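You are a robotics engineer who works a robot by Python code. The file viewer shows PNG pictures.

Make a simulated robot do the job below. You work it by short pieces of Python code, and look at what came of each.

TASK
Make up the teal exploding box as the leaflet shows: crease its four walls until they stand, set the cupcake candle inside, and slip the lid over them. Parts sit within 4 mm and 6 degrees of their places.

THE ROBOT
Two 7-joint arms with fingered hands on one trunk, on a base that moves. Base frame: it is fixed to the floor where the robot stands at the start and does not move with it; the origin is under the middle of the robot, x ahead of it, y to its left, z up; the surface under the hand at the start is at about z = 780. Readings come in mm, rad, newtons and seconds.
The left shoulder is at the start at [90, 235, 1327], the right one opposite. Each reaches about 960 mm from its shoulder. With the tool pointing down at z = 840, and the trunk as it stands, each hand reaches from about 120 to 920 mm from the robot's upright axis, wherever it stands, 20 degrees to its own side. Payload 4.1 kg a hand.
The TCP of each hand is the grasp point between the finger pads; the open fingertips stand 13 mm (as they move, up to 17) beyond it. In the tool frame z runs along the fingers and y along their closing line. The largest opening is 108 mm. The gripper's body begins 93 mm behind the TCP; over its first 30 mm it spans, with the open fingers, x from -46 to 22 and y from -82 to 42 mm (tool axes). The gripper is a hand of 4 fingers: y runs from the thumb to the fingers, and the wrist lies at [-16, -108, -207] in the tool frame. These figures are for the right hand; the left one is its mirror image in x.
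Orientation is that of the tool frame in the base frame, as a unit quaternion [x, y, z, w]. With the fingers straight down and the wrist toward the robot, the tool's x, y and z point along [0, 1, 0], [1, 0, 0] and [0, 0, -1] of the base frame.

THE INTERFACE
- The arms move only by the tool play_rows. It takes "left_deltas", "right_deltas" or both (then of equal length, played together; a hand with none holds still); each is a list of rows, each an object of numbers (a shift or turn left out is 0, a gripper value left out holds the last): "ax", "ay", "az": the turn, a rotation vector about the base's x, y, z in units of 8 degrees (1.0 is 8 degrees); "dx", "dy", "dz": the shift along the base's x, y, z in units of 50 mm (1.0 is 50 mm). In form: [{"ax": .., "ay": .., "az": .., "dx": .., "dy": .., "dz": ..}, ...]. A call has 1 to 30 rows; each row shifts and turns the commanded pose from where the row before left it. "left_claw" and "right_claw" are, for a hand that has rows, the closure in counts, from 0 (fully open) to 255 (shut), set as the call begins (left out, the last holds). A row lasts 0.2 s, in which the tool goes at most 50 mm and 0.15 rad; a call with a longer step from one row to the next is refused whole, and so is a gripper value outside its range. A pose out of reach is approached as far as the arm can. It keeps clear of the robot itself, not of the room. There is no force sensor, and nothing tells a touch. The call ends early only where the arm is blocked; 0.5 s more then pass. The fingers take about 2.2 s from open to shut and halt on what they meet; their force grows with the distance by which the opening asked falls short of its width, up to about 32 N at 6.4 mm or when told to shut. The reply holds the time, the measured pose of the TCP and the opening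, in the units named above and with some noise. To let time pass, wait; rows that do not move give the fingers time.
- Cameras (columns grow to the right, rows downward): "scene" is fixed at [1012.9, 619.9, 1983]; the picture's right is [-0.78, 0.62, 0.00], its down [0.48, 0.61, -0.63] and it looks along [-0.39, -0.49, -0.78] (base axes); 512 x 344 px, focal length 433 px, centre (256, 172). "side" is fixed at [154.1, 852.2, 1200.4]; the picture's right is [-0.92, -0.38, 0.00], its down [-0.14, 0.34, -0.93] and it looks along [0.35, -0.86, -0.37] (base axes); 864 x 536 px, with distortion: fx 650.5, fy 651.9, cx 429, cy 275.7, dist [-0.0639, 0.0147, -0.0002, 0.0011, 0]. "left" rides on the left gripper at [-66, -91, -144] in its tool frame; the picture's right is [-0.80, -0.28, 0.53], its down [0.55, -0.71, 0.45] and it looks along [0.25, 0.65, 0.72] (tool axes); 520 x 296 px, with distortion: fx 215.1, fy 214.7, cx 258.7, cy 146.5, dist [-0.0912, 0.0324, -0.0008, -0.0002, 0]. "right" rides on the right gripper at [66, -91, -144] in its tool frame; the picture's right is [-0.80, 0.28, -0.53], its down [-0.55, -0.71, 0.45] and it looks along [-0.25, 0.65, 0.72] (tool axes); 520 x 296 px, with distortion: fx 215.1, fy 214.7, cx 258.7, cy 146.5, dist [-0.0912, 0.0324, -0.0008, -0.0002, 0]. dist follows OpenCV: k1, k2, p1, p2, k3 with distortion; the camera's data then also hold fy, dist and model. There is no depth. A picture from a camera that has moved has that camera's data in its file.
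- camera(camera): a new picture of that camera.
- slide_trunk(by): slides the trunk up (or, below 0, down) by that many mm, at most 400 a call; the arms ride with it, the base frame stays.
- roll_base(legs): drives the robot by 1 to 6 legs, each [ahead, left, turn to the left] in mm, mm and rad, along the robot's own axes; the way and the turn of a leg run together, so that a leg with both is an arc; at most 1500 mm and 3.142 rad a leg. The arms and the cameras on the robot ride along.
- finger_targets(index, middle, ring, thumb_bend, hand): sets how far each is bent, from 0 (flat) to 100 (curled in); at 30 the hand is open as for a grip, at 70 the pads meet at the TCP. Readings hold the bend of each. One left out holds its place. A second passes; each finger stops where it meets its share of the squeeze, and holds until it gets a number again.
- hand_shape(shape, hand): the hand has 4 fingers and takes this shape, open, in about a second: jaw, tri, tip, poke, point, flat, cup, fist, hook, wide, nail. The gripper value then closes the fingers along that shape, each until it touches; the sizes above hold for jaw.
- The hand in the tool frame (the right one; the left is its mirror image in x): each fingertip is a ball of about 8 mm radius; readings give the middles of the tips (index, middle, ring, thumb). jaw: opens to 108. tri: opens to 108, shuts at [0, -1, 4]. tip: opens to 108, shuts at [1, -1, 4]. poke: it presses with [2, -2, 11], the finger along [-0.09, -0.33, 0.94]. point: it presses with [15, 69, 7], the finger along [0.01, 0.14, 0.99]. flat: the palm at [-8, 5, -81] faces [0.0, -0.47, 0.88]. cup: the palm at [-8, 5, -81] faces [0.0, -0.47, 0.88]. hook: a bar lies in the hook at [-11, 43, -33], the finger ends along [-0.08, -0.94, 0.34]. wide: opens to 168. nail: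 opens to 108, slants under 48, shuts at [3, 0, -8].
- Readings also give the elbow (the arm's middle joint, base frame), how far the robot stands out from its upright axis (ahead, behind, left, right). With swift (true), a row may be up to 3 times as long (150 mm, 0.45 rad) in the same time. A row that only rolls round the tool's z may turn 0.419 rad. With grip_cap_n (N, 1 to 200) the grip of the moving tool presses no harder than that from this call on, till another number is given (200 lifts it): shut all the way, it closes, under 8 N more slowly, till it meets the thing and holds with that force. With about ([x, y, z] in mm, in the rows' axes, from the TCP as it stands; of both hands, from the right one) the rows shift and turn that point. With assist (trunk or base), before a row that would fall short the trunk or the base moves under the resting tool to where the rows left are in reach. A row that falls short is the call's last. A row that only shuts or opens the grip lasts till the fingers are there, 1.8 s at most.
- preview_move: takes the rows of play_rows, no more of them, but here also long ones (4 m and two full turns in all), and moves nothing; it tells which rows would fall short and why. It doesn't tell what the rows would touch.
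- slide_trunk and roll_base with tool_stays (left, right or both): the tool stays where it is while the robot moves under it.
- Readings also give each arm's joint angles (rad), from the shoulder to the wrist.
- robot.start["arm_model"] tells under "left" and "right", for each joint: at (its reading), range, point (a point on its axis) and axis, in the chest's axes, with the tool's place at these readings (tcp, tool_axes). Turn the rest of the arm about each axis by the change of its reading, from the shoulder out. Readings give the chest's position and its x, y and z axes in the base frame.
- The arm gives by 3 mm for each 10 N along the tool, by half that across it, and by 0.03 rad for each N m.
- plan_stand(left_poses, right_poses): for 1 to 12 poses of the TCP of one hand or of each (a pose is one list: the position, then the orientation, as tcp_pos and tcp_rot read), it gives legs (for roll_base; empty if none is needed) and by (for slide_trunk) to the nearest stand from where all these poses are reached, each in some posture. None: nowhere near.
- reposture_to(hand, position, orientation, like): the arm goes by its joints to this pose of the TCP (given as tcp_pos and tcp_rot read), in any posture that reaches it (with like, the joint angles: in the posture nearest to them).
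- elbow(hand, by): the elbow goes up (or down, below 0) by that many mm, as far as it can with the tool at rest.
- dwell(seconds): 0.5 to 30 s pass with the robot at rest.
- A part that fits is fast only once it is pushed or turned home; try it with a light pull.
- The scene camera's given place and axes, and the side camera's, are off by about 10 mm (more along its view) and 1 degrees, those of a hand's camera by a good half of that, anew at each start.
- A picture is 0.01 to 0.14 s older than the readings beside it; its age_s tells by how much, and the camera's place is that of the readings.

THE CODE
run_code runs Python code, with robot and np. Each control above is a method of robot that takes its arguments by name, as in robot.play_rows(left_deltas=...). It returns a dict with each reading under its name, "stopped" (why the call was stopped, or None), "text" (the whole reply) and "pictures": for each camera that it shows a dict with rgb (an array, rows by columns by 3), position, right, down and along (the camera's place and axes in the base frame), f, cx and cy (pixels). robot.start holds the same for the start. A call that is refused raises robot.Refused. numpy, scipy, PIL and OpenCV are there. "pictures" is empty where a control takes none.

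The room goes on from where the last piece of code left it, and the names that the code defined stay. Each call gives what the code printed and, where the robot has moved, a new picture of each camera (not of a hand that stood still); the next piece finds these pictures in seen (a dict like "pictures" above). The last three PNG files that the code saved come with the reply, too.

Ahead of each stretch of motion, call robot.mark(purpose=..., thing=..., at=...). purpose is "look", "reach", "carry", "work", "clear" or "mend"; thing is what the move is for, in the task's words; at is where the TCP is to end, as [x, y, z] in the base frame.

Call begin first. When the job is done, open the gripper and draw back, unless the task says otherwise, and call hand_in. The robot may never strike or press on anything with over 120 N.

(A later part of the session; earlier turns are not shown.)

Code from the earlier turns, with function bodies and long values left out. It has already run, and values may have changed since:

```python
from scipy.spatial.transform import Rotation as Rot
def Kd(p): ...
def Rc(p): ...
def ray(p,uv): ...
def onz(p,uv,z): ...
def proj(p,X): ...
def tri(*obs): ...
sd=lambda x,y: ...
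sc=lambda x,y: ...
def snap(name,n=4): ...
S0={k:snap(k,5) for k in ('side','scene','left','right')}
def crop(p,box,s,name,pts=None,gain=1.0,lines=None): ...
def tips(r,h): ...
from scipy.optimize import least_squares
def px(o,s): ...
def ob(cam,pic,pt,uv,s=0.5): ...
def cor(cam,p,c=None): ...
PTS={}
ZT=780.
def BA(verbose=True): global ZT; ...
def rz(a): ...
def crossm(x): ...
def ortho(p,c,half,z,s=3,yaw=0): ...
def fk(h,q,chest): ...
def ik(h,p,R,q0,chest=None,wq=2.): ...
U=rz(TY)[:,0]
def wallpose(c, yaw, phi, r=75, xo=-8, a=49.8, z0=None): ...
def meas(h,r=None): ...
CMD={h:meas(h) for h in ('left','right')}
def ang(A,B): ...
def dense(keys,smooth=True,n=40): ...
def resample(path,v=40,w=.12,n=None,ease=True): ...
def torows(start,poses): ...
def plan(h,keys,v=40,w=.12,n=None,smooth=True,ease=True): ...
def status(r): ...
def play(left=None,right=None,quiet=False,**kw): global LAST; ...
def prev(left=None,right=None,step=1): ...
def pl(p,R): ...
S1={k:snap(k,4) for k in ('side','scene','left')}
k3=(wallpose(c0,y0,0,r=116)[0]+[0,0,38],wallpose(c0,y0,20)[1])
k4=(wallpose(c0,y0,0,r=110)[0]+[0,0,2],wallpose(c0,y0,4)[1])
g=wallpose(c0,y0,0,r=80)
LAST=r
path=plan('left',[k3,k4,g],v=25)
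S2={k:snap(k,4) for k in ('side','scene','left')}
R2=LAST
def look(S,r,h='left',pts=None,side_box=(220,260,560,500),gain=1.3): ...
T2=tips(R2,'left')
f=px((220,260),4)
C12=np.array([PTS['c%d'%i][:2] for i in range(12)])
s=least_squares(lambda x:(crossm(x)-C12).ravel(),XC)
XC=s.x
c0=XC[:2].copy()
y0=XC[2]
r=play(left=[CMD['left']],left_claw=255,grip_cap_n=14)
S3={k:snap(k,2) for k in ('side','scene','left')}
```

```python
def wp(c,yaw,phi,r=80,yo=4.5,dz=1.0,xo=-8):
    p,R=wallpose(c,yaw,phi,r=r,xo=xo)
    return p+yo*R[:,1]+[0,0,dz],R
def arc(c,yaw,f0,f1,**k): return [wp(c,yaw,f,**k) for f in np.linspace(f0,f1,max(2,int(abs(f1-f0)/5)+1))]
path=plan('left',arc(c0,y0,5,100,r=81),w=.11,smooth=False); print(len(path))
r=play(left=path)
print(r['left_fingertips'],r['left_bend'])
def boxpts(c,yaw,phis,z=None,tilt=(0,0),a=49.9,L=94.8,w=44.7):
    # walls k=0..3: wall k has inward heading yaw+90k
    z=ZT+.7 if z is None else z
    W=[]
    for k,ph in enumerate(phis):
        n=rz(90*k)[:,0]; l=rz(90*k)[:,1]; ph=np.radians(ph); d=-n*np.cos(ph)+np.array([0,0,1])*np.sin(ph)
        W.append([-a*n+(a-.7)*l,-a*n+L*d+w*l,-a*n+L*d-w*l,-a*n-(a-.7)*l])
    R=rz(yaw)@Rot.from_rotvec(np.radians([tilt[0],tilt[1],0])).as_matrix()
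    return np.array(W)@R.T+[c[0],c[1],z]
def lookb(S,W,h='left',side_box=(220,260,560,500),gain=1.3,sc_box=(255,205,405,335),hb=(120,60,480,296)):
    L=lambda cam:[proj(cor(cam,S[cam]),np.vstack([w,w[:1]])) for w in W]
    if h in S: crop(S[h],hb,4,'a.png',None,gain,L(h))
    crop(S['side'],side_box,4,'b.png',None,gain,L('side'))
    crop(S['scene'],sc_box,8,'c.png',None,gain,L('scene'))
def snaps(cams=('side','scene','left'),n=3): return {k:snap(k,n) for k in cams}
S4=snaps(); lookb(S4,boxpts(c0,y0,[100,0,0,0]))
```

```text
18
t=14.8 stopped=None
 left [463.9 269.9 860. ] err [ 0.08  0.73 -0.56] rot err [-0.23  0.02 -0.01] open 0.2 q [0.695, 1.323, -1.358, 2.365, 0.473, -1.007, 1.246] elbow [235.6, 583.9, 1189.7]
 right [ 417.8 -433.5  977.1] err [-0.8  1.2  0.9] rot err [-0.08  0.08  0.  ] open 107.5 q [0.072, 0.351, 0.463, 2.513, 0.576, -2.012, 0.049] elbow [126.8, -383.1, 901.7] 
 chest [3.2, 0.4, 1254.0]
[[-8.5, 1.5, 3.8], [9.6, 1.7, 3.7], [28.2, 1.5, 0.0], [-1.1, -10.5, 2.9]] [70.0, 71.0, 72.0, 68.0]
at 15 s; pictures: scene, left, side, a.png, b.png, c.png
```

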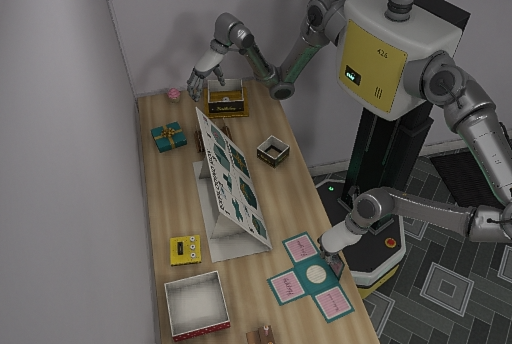

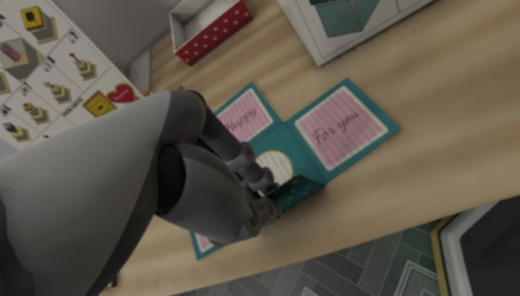

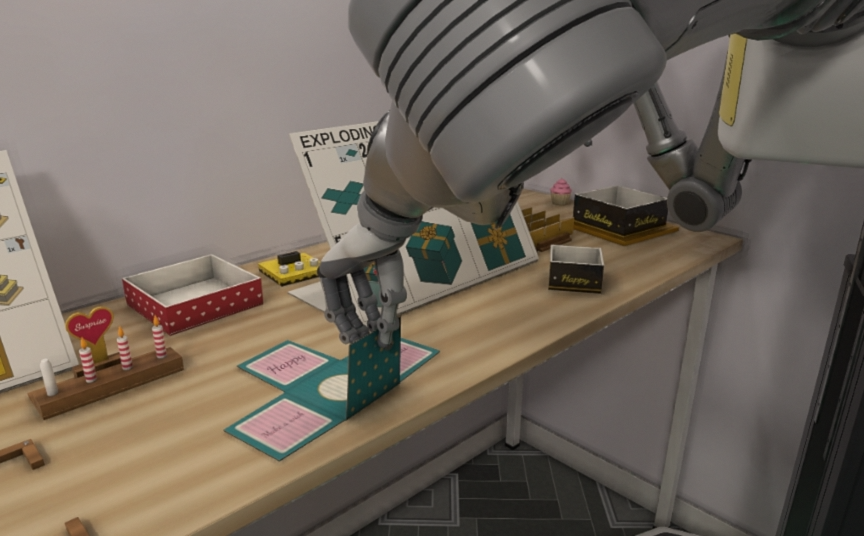

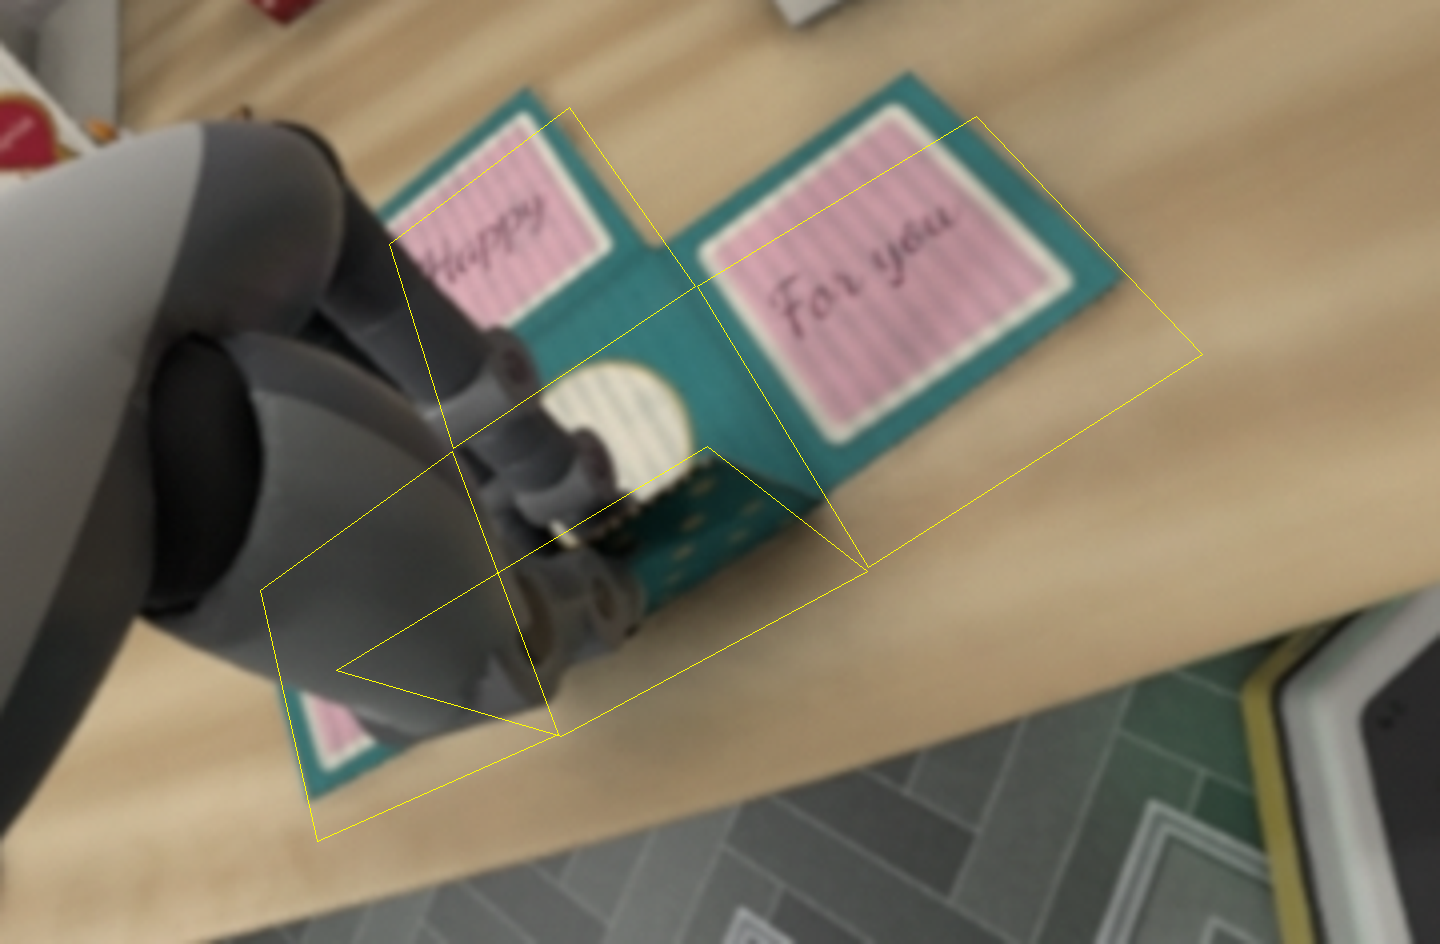

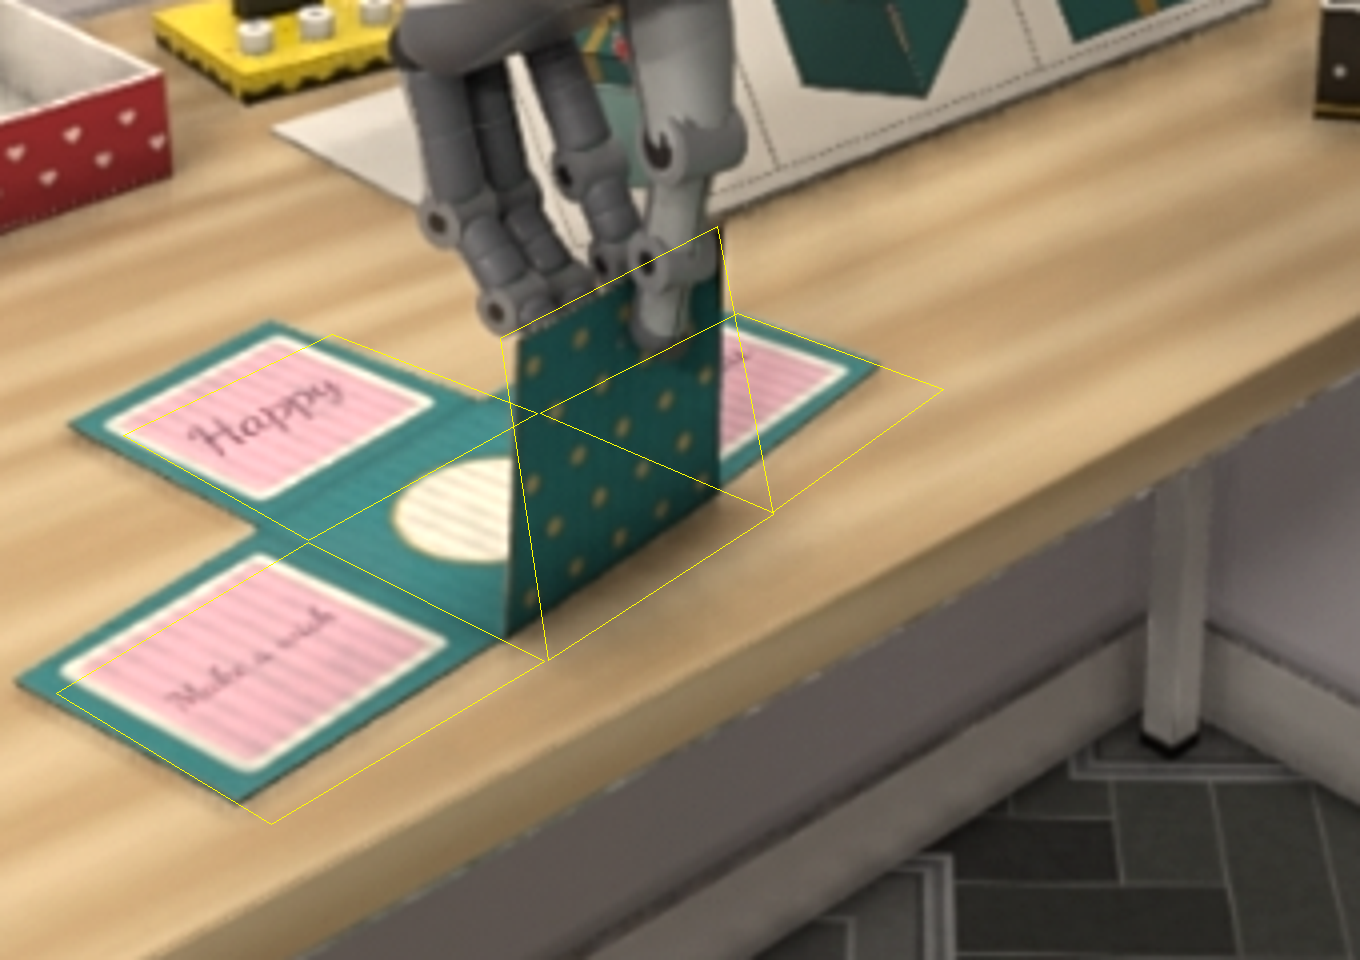

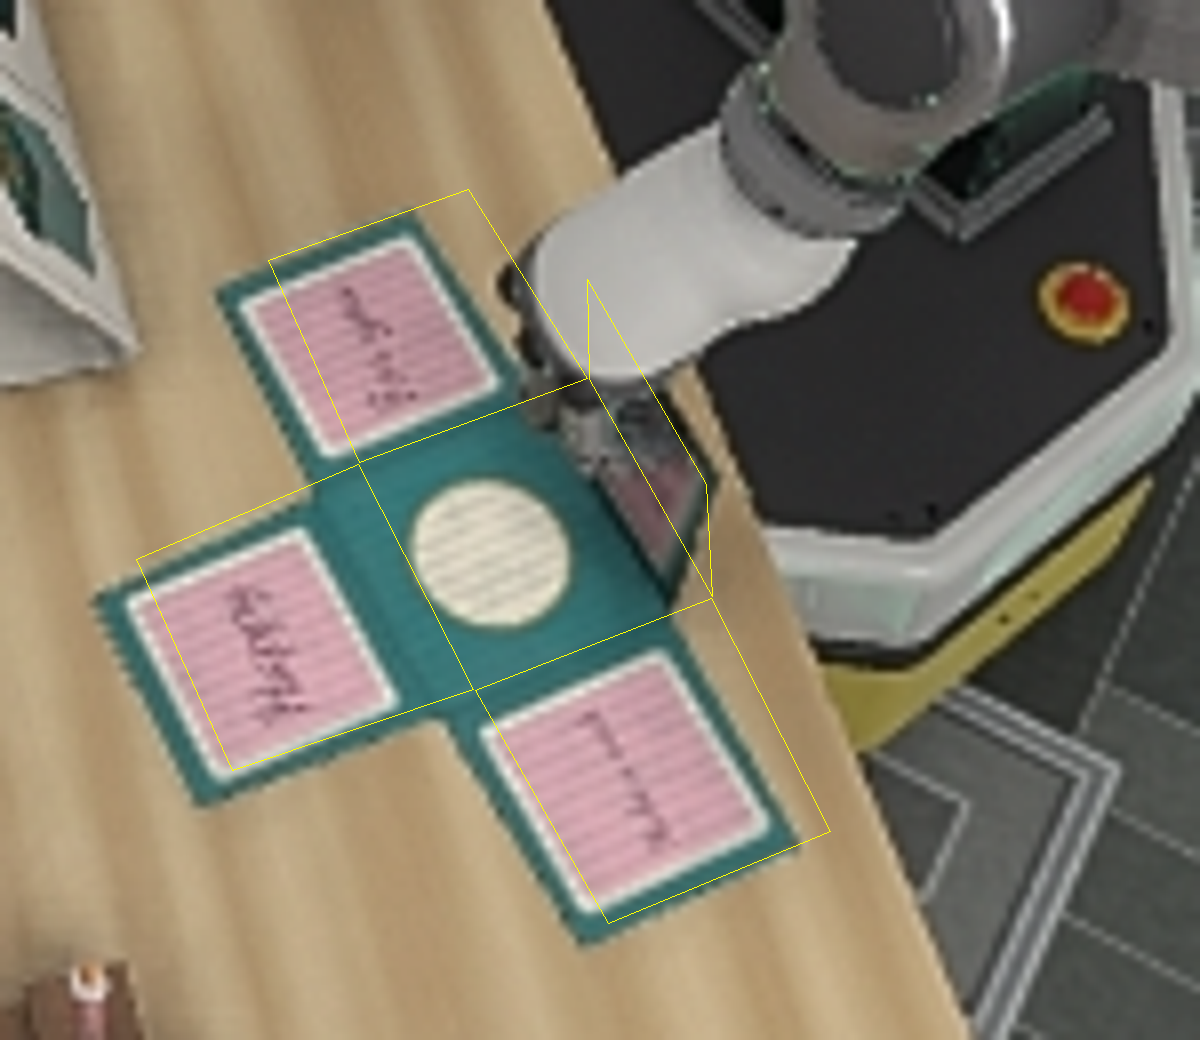

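```python
from scipy.ndimage import map_coordinates
GEO=dict(a=49.9,L=94.8,w=44.7,pw=39.6,p0=9.6,p1=86.5,dr=30.3)
def frames(x):
    # x: cx,cy,cz,yaw,tx,ty,phi0..3 ; wall0=Birthday, 1=For you, 2=Happy, 3=Make a wish
    R=rz(x[3])@Rot.from_rotvec(np.radians([x[4],x[5],0])).as_matrix(); c=np.array(x[:3]); F=[]
    for k in range(4):
        n=rz(90*k)[:,0]; l=rz(90*k)[:,1]; ph=np.radians(x[6+k]); up=np.array([0,0,1.])
        d=-n*np.cos(ph)+up*np.sin(ph); nin=n*np.sin(ph)+up*np.cos(ph)
        F.append((c-GEO['a']*R@n,R@d,R@l,R@nin))
    return c,R,F
def quads(x):
    c,R,F=frames(x); a,L,w=GEO['a']-.7,GEO['L'],GEO['w']
    return np.array([[H+a*l,H+L*d+w*l,H+L*d-w*l,H-a*l] for H,d,l,n in F])
def samples(x,m=9):
    c,R,F=frames(x); G=GEO; a=G['a']-.7; out=[]; ts=np.linspace(.12,.88,m)
    for k,(H,d,l,n) in enumerate(F):
        q=[(0,a),(G['L'],G['w']),(G['L'],-G['w']),(0,-a)]; pq=[(G['p0'],G['pw']),(G['p1'],G['pw']),(G['p1'],-G['pw']),(G['p0'],-G['pw'])]
        for kind,Q in ((0,q),(1,pq)):
            for e in range(4):
                A=np.array(Q[e]);B=np.array(Q[(e+1)%4]); mid=np.mean(Q,0)
                tg=(B-A)/np.linalg.norm(B-A); no=np.array([tg[1],-tg[0]]); no*=np.sign(no@(A-mid))*(1 if kind==0 else -1)
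                for t in ts:
                    s=A+t*(B-A); out.append(np.r_[H+s[0]*d+s[1]*l,tg[0]*d+tg[1]*l,no[0]*d+no[1]*l,n,k,kind])
    for t in np.linspace(0,2*np.pi,24,endpoint=False):
        e=R@np.array([np.cos(t),np.sin(t),0]); out.append(np.r_[c+G['dr']*e,np.cross(R[:,2],e),e,R[:,2],4,1])
    return np.array(out)
def visible(x,Sm,o):
    c,R,F=frames(x); X=Sm[:,:3]; D=o-X; vis=np.ones(len(X),bool); G=GEO
    for k,(H,d,l,n) in enumerate(F):
        t=((H-X)@n)/(D@n+1e-9); Y=X+t[:,None]*D-H; s=Y@d; u=np.abs(Y@l)
        vis&=~((t>2e-3)&(t<1)&(s>-2)&(s<G['L']+3)&(u<G['a']-(G['a']-G['w'])*s/G['L']+3)&(Sm[:,12]!=k))
    cs=(D*Sm[:,9:12]).sum(1)/np.linalg.norm(D,axis=1)
    vis&=np.where(Sm[:,13]==1,cs>.25,np.abs(cs)>.06)
    return vis
def findedges(p,X,Tg,No,rad,thr=9):
    uv=proj(p,X); t=proj(p,X+Tg)-uv; t/=np.linalg.norm(t,axis=1)[:,None]+1e-9; n=np.stack([t[:,1],-t[:,0]],1)
    n*=np.sign(((proj(p,X+No)-uv)*n).sum(1))[:,None]
    s=np.arange(-rad-2,rad+2.01,.25); im=p['rgb'].astype(float); H_,W_=im.shape[:2]
    pr=0
    for o in (-1,0,1):
        Q=uv[:,None]+s[None,:,None]*n[:,None]+o*t[:,None]
        pr=pr+np.stack([map_coordinates(im[...,ch],[Q[...,1],Q[...,0]],order=1,mode='nearest') for ch in (0,1)],-1)/3
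    g=np.zeros(pr.shape[:2]); g[:,3:-3]=(pr[:,6:,0]-pr[:,:-6,0])/1.5
    tl=(pr[...,1]-pr[...,0])/(pr[...,1]+pr[...,0]+10)
    ok=np.zeros(len(X),bool); off=np.zeros(len(X))
    for i in range(len(X)):
        if not(4<uv[i,0]<W_-4 and 4<uv[i,1]<H_-4): continue
        js=[j for j in range(8,len(s)-8) if g[i,j]>thr and g[i,j]>=g[i,j-1] and g[i,j]>g[i,j+1] and tl[i,j-8:j-2].max()>.18 and tl[i,j+3:j+9].min()<.06]
        if not js: continue
        j=min(js,key=lambda j:abs(s[j])); w=np.maximum(g[i,j-4:j+5]-.6*g[i,j],0); off[i]=(w@s[j-4:j+5])/w.sum(); ok[i]=True
    return ok,uv+off[:,None]*n,n
def fitbox(S,x0,free=range(10),rads=(5,3,2,1.5),pri=(30,30,5,20,5,5,20,20,20,20),wts=None,ex=None,verbose=True):
    x=np.array(x0,float); x0=x.copy(); free=list(free); PP={k:cor(k,p) for k,p in S.items()}; wts=wts or {}
    for rad in rads:
        Sm=samples(x); M={}
        for k,p in PP.items():
            v=visible(x,Sm,p['position'])&(((Sm[:,:3]-p['position'])@p['along'])>20)
            ok,uv,n=findedges(p,Sm[:,:3],Sm[:,3:6],Sm[:,6:9],rad*(.6 if k=='scene' and rad>2 else 1)); ok&=v
            if ex is not None: ok&=ex(k,Sm)
            M[k]=(np.where(ok)[0],uv[ok],n[ok])
        def res(y,det=False):
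            z=x.copy(); z[free]=y; X=samples(z)[:,:3]
            r={k:((proj(PP[k],X[i])-uv)*n).sum(1) for k,(i,uv,n) in M.items() if len(i)}
            if det: return r
            return np.concatenate([v*wts.get(k,1)/.4 for k,v in r.items()]+[((z-x0)/np.array(pri))[free]])
        s=least_squares(res,x[free],loss='soft_l1',diff_step=1e-4,x_scale=1.); x[free]=s.x
    if verbose:
        sd_=np.zeros(10); sd_[free]=np.sqrt(np.diag(np.linalg.inv(s.jac.T@s.jac)))
        print('fit',x,'\n  sd',sd_,{k:(len(v),round(float(np.median(np.abs(v))),2)) for k,v in res(s.x,True).items()})
    fitbox.M=M
    return x
def fitpts(obs,x0,free=range(10),pri=(50,50,5,30,5,5,30,30,30,30)):
    x=np.array(x0,float); free=list(free)
    def res(y):
        z=x.copy(); z[free]=y; Q=quads(z)
        return np.concatenate([proj(p,Q[k,j])[0]-uv for p,k,j,uv in obs]+[((z-x)/np.array(pri))[free]])
    s=least_squares(res,x[free],loss='soft_l1'); z=x.copy(); z[free]=s.x; print('pts',z,np.abs(s.fun).max()); return z
B0=fitbox({'side':S0['side'],'scene':S0['scene'],'left':S1['left']},[*c0,ZT+1,y0,0,0,0,0,0,0])
B3=fitbox({'side':S3['side'],'scene':S3['scene']},[*c0,ZT+10,y0,0,-6,0,0,0,0],rads=(8,5,3,2,1.5),pri=(30,30,20,20,10,10,20,20,20,20))
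f=px((220,260),4); p=cor('side',S4['side'])
z=fitpts([(p,0,0,f(506,637)),(p,0,1,f(518,337)),(p,0,3,f(721,492)),(p,2,1,f(270,320)),(p,2,2,f(66,426)),(p,3,1,f(15,681)),(p,3,2,f(240,803))],[*c0,ZT+1,y0,0,0,85,0,0,0])
B4=fitbox(S4,z)
lookb(S4,quads(B4))
```

```text
fit [496.67 267.99 780.92 -15.76   0.02  -0.05   0.35   0.01  -0.06  -0.29] 
  sd [0.09 0.08 0.1  0.04 0.1  0.09 0.22 0.19 0.2  0.25] {'side': (218, 0.15), 'scene': (130, 0.13), 'left': (106, 0.25)}
fit [495.74 268.28 790.04 -15.46  -0.82  -5.52  -1.15   0.28   0.24   0.13] 
  sd [0.11 0.17 0.15 0.06 0.11 0.11 0.29 0.2  0.21 0.24] {'side': (187, 0.1), 'scene': (120, 0.16)}
pts [514.05 267.16 782.3  -12.78   0.25  -0.11  86.49  -0.     0.93   0.11] 0.44157423746474933
fit [515.02 265.99 781.08 -12.94  -0.2   -0.4   85.84   0.     0.67   0.8 ] 
  sd [ 0.09  0.1   0.14  0.05  0.08  0.12  0.24 20.    0.21  0.25] {'side': (168, 0.36), 'scene': (107, 0.15), 'left': (119, 0.26)}
at 15 s; pictures: a.png, b.png, c.png
```

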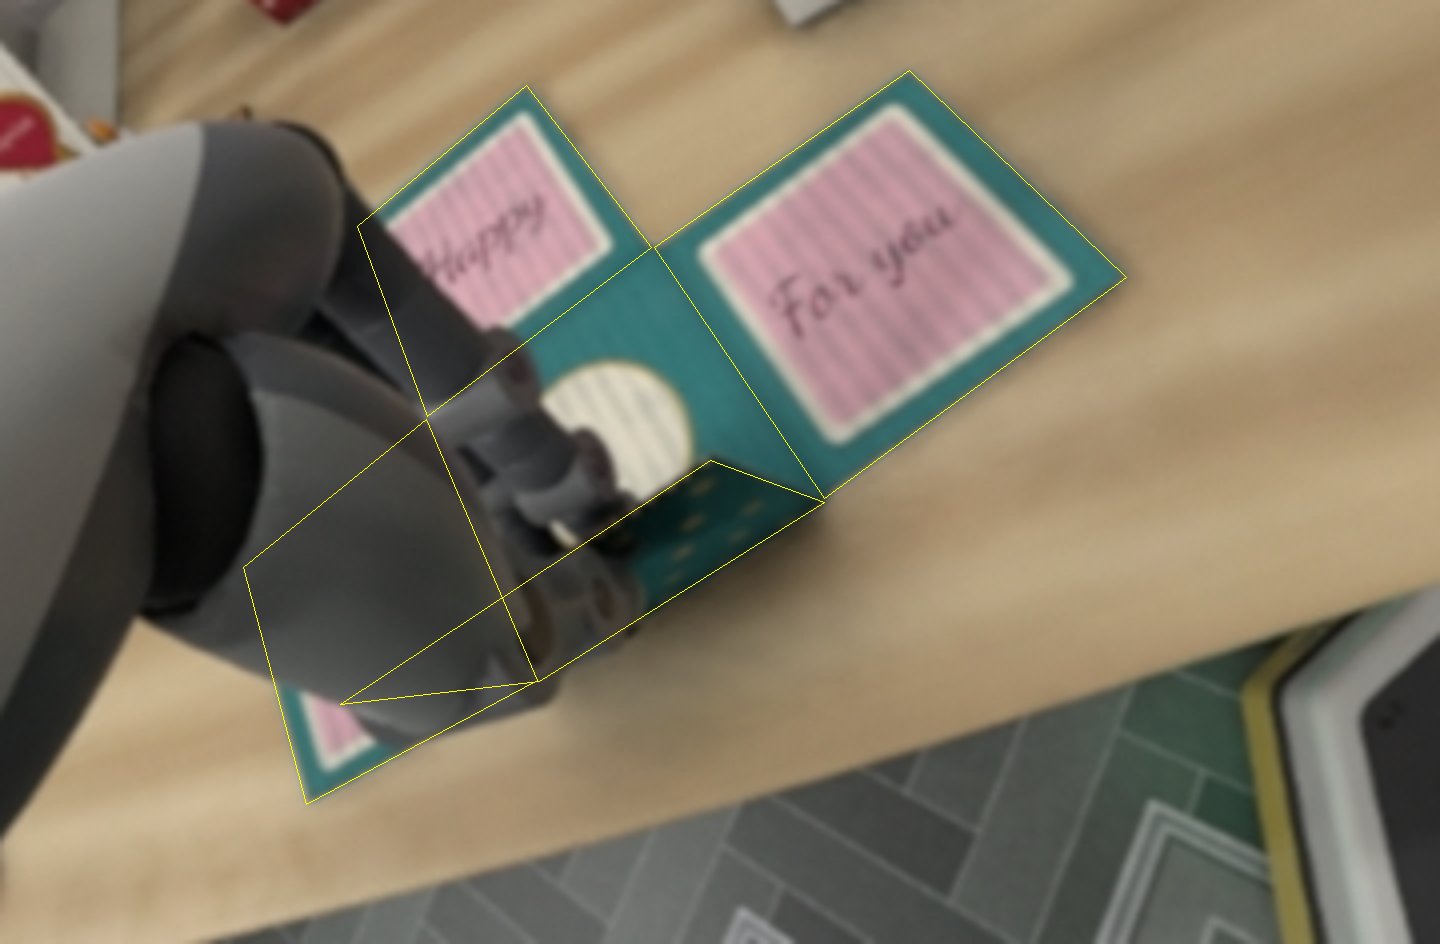

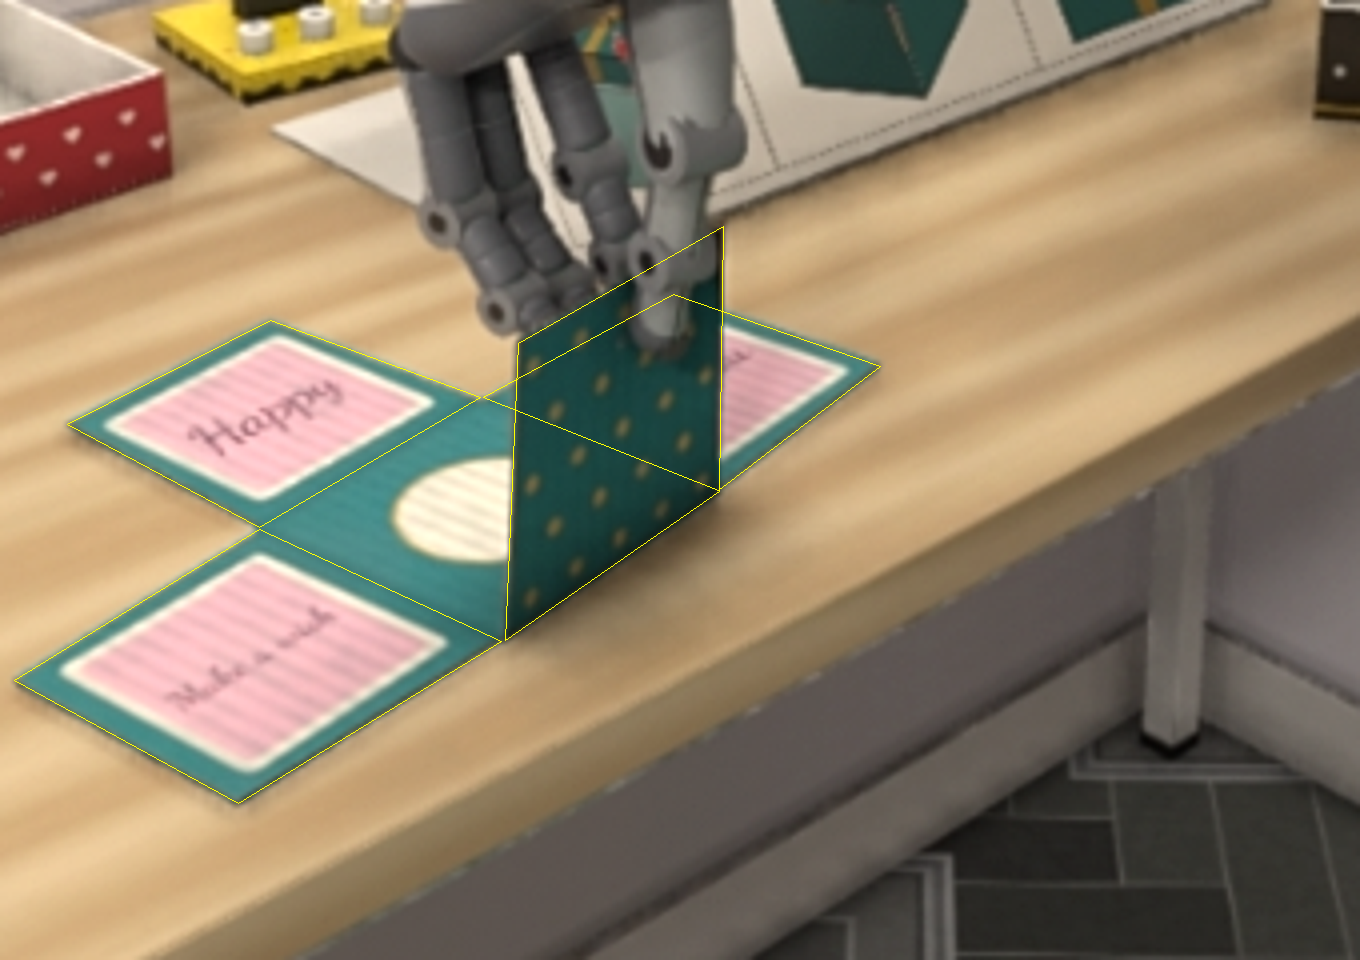

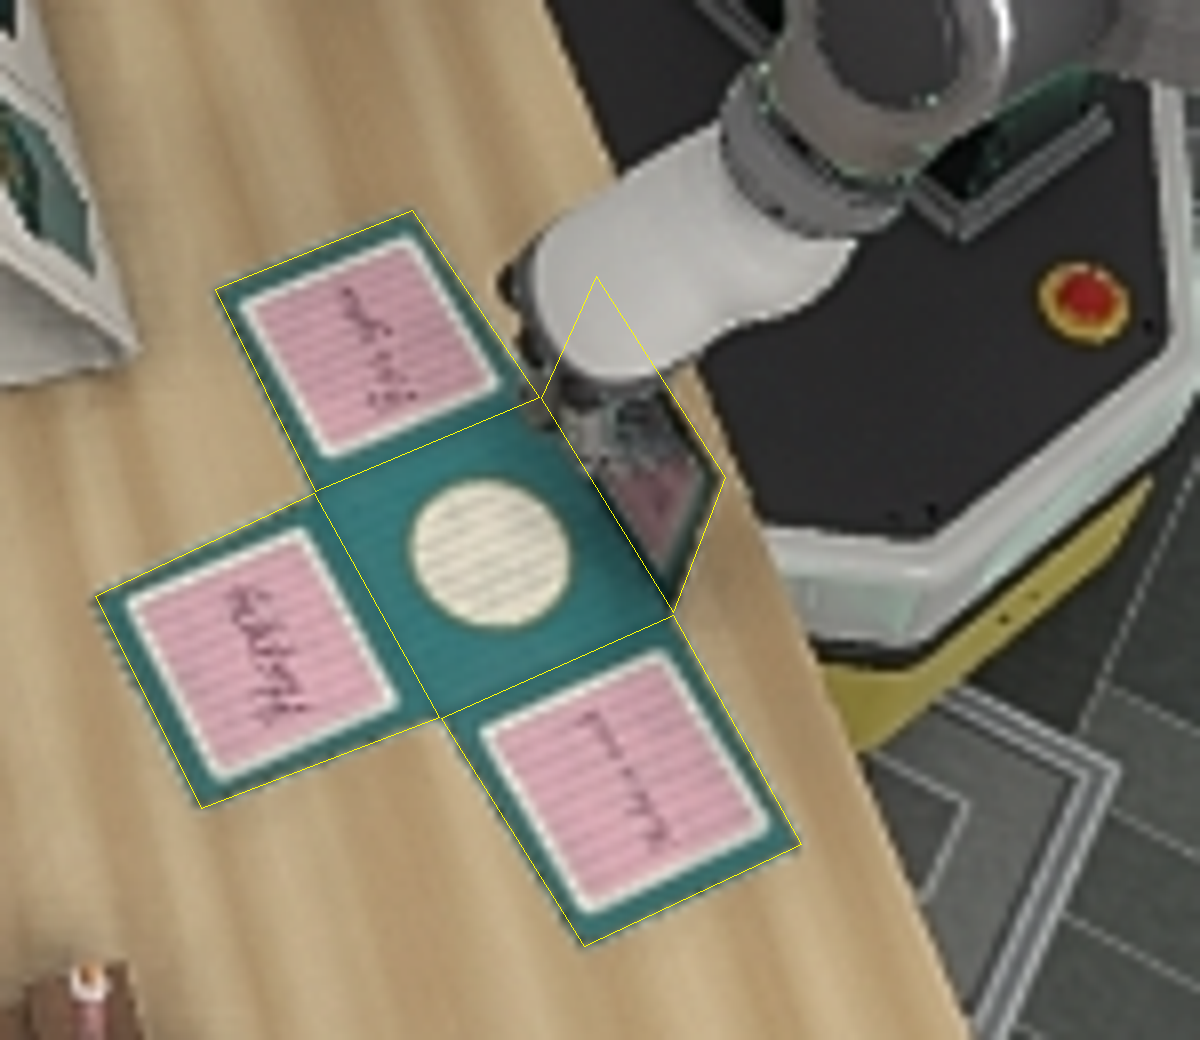

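```python
import inspect
def fitbox(S,x0,free=range(10),rads=(5,3,2,1.5),pri=(30,30,5,20,5,5,20,20,20,20),wts=None,ex=None,verbose=True):
    x=np.array(x0,float); x0=x.copy(); free=list(free); PP={k:cor(k,p) for k,p in S.items()}; wts=wts or {}
    for rad in rads:
        Sm=samples(x); M={}
        for k,p in PP.items():
            v=visible(x,Sm,p['position'])&(((Sm[:,:3]-p['position'])@p['along'])>20)
            ok,uv,n=findedges(p,Sm[:,:3],Sm[:,3:6],Sm[:,6:9],rad*(.6 if k=='scene' and rad>2 else 1)); ok&=v
            if ex is not None: ok&=ex(k,Sm)
            M[k]=(np.where(ok)[0],uv[ok],n[ok])
        def res(y,det=False):
            z=x.copy(); z[free]+=y; X=samples(z)[:,:3]
            r={k:((proj(PP[k],X[i])-uv)*n).sum(1) for k,(i,uv,n) in M.items() if len(i)}
            if det: return r
            return np.concatenate([v*wts.get(k,1)/.4 for k,v in r.items()]+[((z-x0)/np.array(pri))[free]])
        jac=lambda y:(lambda r0:np.stack([(res(y+.01*e)-r0)/.01 for e in np.eye(len(y))],1))(res(y))
        s=least_squares(res,np.zeros(len(free)),jac=jac,loss='soft_l1',xtol=1e-3,ftol=1e-4); x[free]+=s.x
    if verbose:
        sd_=np.zeros(10); sd_[free]=np.sqrt(np.diag(np.linalg.inv(s.jac.T@s.jac)))
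        print('fit',x,'\n  sd',sd_,{k:(len(v),round(float(np.median(np.abs(v))),2)) for k,v in res(0*s.x,True).items()})
    fitbox.M=M
    return x
def inwall(B,k,h='left'):
    H,d,l,n=frames(B)[2][k]; p,R=meas(h)
    lag=np.degrees(np.arctan2(-R[:,2]@n,-R[:,2]@d))
    print('TCP in wall: r %.1f x %.1f n %.1f lag %.1f yawlag %.1f'%((p-H)@d,(p-H)@l,(p-H)@n,lag,np.degrees(np.arcsin(R[:,0]@n))))
inwall(B4,0)
def wq(c,yaw,phi,lag,r=81,yo=4.5,dz=1.0,xo=-8):
    p,R=wallpose(c,yaw,phi,r=r,xo=xo)
    return p+yo*R[:,1]+[0,0,dz],wallpose(c,yaw,phi+lag)[1]
c1=c0-8*U[:2]
keys=[wq(B4[:2]+(c1-B4[:2])*t,y0,86+14*t,14,r=80,dz=.5) for t in np.linspace(.25,1,4)]
r=play(left=plan('left',keys,w=.08,v=15))
S5=snaps(); B5=fitbox(S5,[*c1,781,-13,0,0,100,0,0,0]); inwall(B5,0); lookb(S5,quads(B5))
```

```text
TCP in wall: r 79.1 x -7.9 n 5.5 lag 14.5 yawlag 2.7
t=16.3 stopped=None
 left [453.5 274.3 860.3] err [-2.86  1.79  1.23] rot err [0.01 0.06 0.01] open 0.2 q [0.857, 1.278, -1.393, 2.318, 0.86, -1.126, 1.114] elbow [271.4, 569.0, 1204.1]
 right [ 417.8 -433.4  977.3] err [-0.8  1.3  1.1] rot err [-0.08  0.08  0.  ] open 107.5 q [0.072, 0.353, 0.464, 2.515, 0.576, -2.012, 0.049] elbow [126.8, -383.1, 901.7] 
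 chest [3.5, 0.5, 1254.0]
fit [486.53 274.83 781.87 -13.26   0.44   0.51  99.3    1.25   1.16   0.88] 
  sd [0.08 0.08 0.15 0.04 0.16 0.12 0.27 0.31 0.25 0.28] {'side': (161, 0.28), 'scene': (95, 0.3), 'left': (112, 0.3)}
TCP in wall: r 79.9 x -7.5 n 4.3 lag 14.2 yawlag 2.4
at 16 s; pictures: scene, left, side, a.png, b.png, c.png
```

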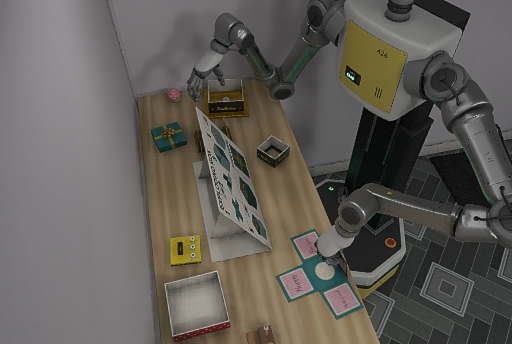

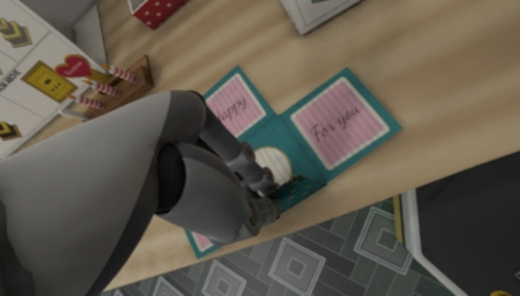

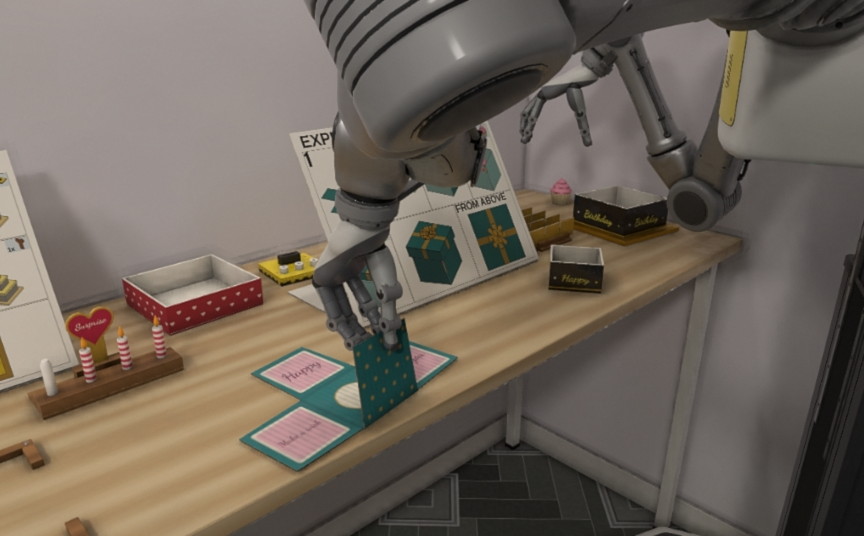

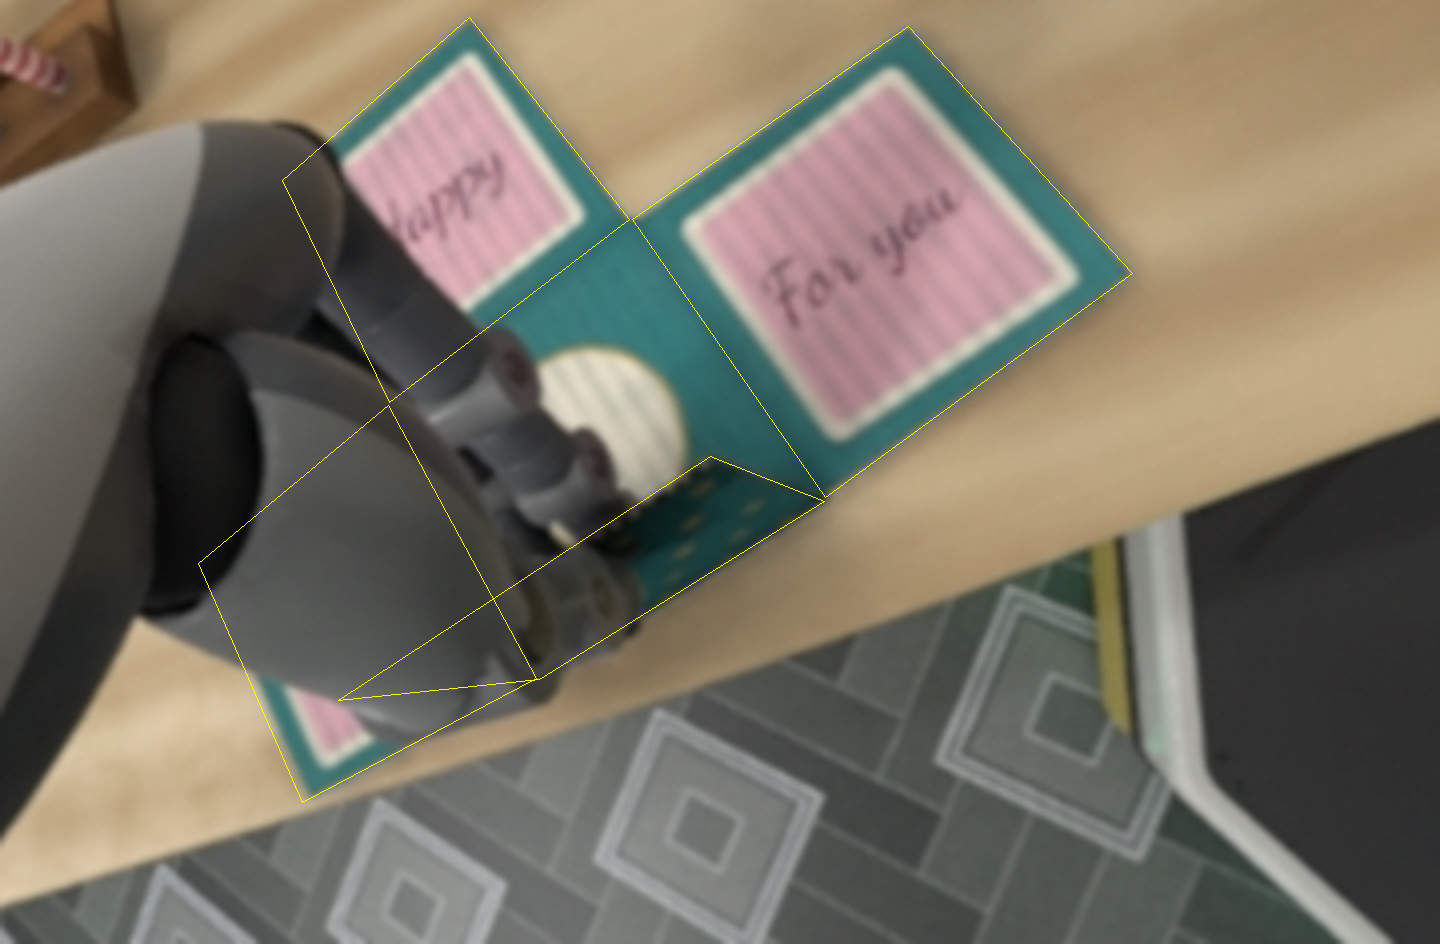

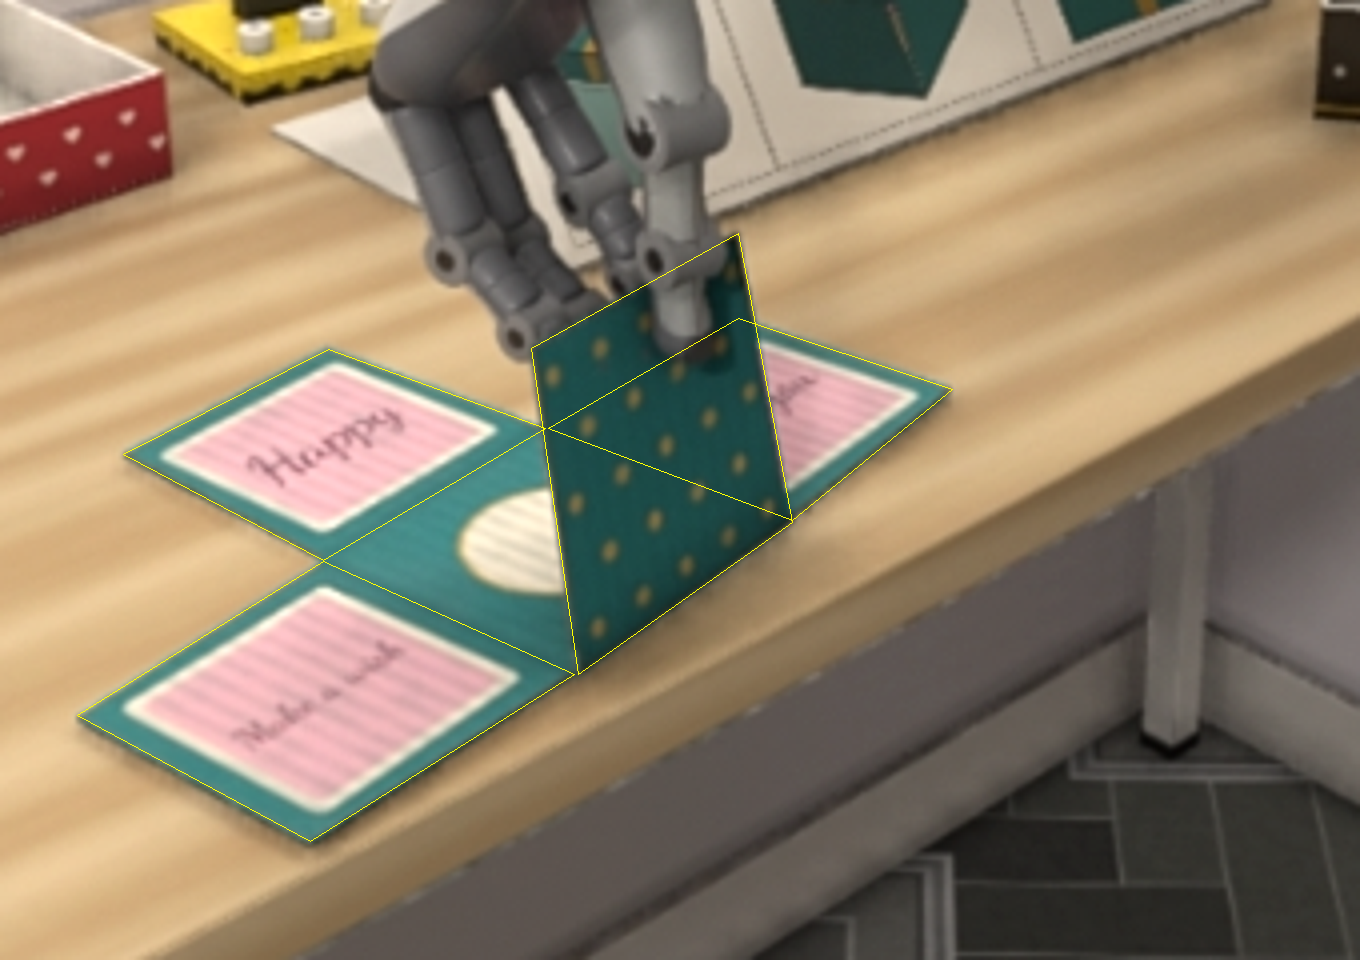

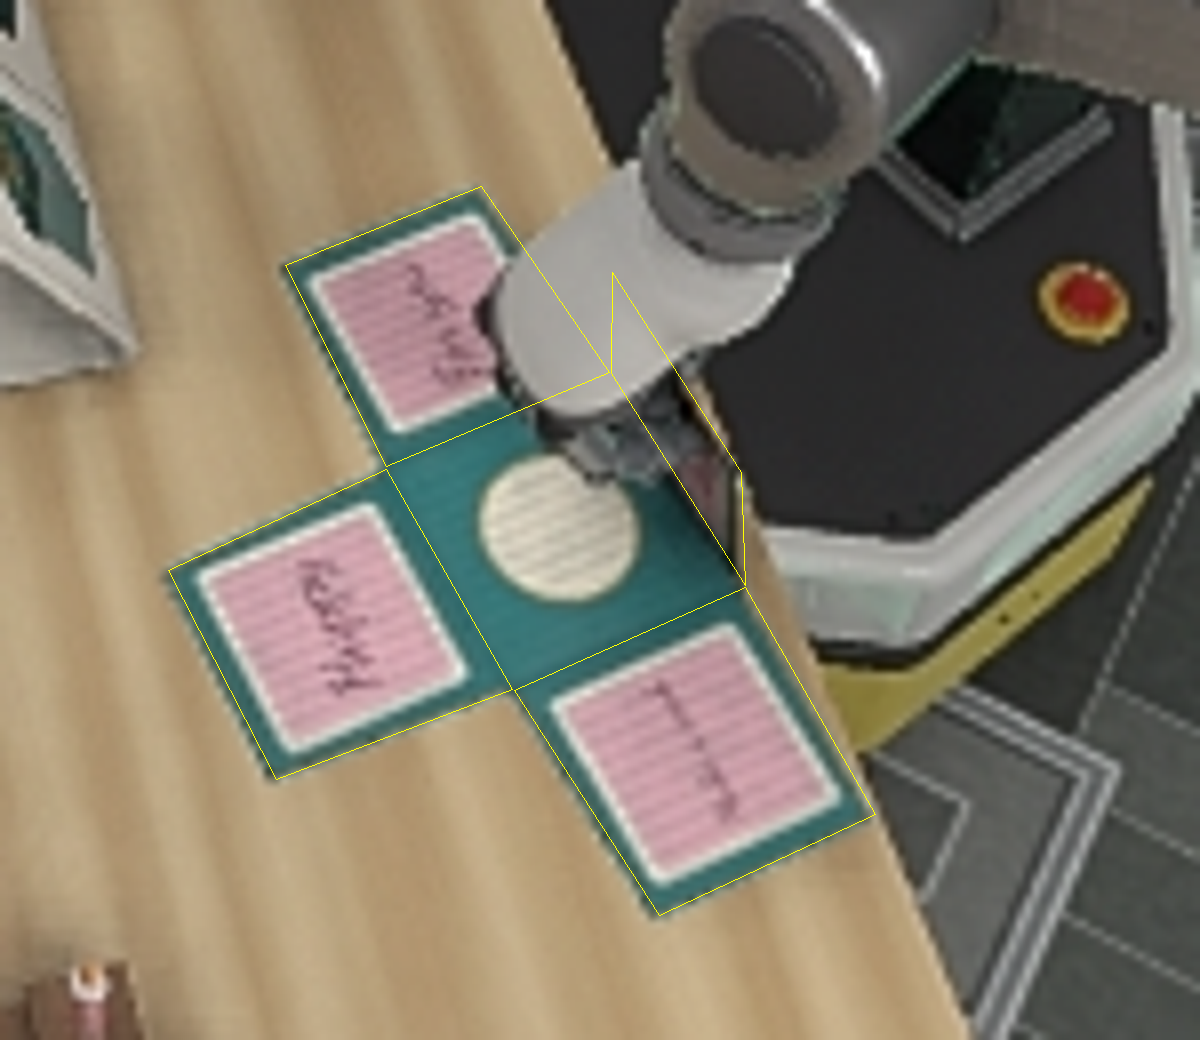

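```python
def camtool(h,r,p):
    q,R=meas(h,r); return R.T@(p['position']-q),Rc(p)@R
CT={h:camtool(h,robot.start,robot.start['pictures'][h]) for h in ('left','right')}
print(CT['left'][0],CT['right'][0])
def tcpfrom(h,p):
    U_,_,Vt=np.linalg.svd(CT[h][1].T@Rc(p)); R=(U_@Vt).T
    return p['position']-R@CT[h][0],R
print(tcpfrom('left',S5['left'])[0]-CMD['left'][0],tcpfrom('left',S4['left'])[0])
keys=[wq(c1,y0,100-17*t,14-5*t,r=80,dz=.5) for t in np.linspace(.25,1,4)]
r=play(left=plan('left',keys,w=.09,v=15))
S6=snaps(); B6=fitbox(S6,[*c1,782,-13,0,0,82,0,0,0],rads=(7,5,3,2,1.5),pri=(30,30,10,20,10,10,20,20,20,20)); inwall(B6,0); lookb(S6,quads(B6))
print(tcpfrom('left',S6['left'])[0]-CMD['left'][0])
```

```text
[ -65.11  -91.11 -146.18] [  66.    -93.5  -143.67]
[-2.99  1.25 -1.16] [463.65 269.44 859.02]
t=18.0 stopped=None
 left [433.  278.7 861.4] err [-0.63 -0.17  0.38] rot err [-0.3  -0.16 -0.05] open 0.2 q [0.499, 1.393, -1.333, 2.424, 0.126, -0.929, 1.377] elbow [184.2, 599.4, 1187.7]
 right [ 417.8 -433.2  977.4] err [-0.8  1.5  1.2] rot err [-0.08  0.08  0.  ] open 107.5 q [0.07, 0.349, 0.461, 2.51, 0.572, -2.005, 0.045] elbow [129.1, -384.1, 902.7] 
 chest [2.8, 0.1, 1256.1]
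fit [483.69 276.17 780.73 -12.13   0.46  -0.5   86.76   1.5    0.55  -0.23] 
  sd [0.09 0.11 0.17 0.06 0.16 0.12 0.27 0.32 0.21 0.3 ] {'side': (162, 0.35), 'scene': (108, 0.16), 'left': (133, 0.28)}
TCP in wall: r 81.0 x -7.5 n 5.1 lag 5.5 yawlag 3.5
[-0.31 -0.06 -1.1 ]
at 18 s; pictures: scene, left, side, a.png, b.png, c.png
```

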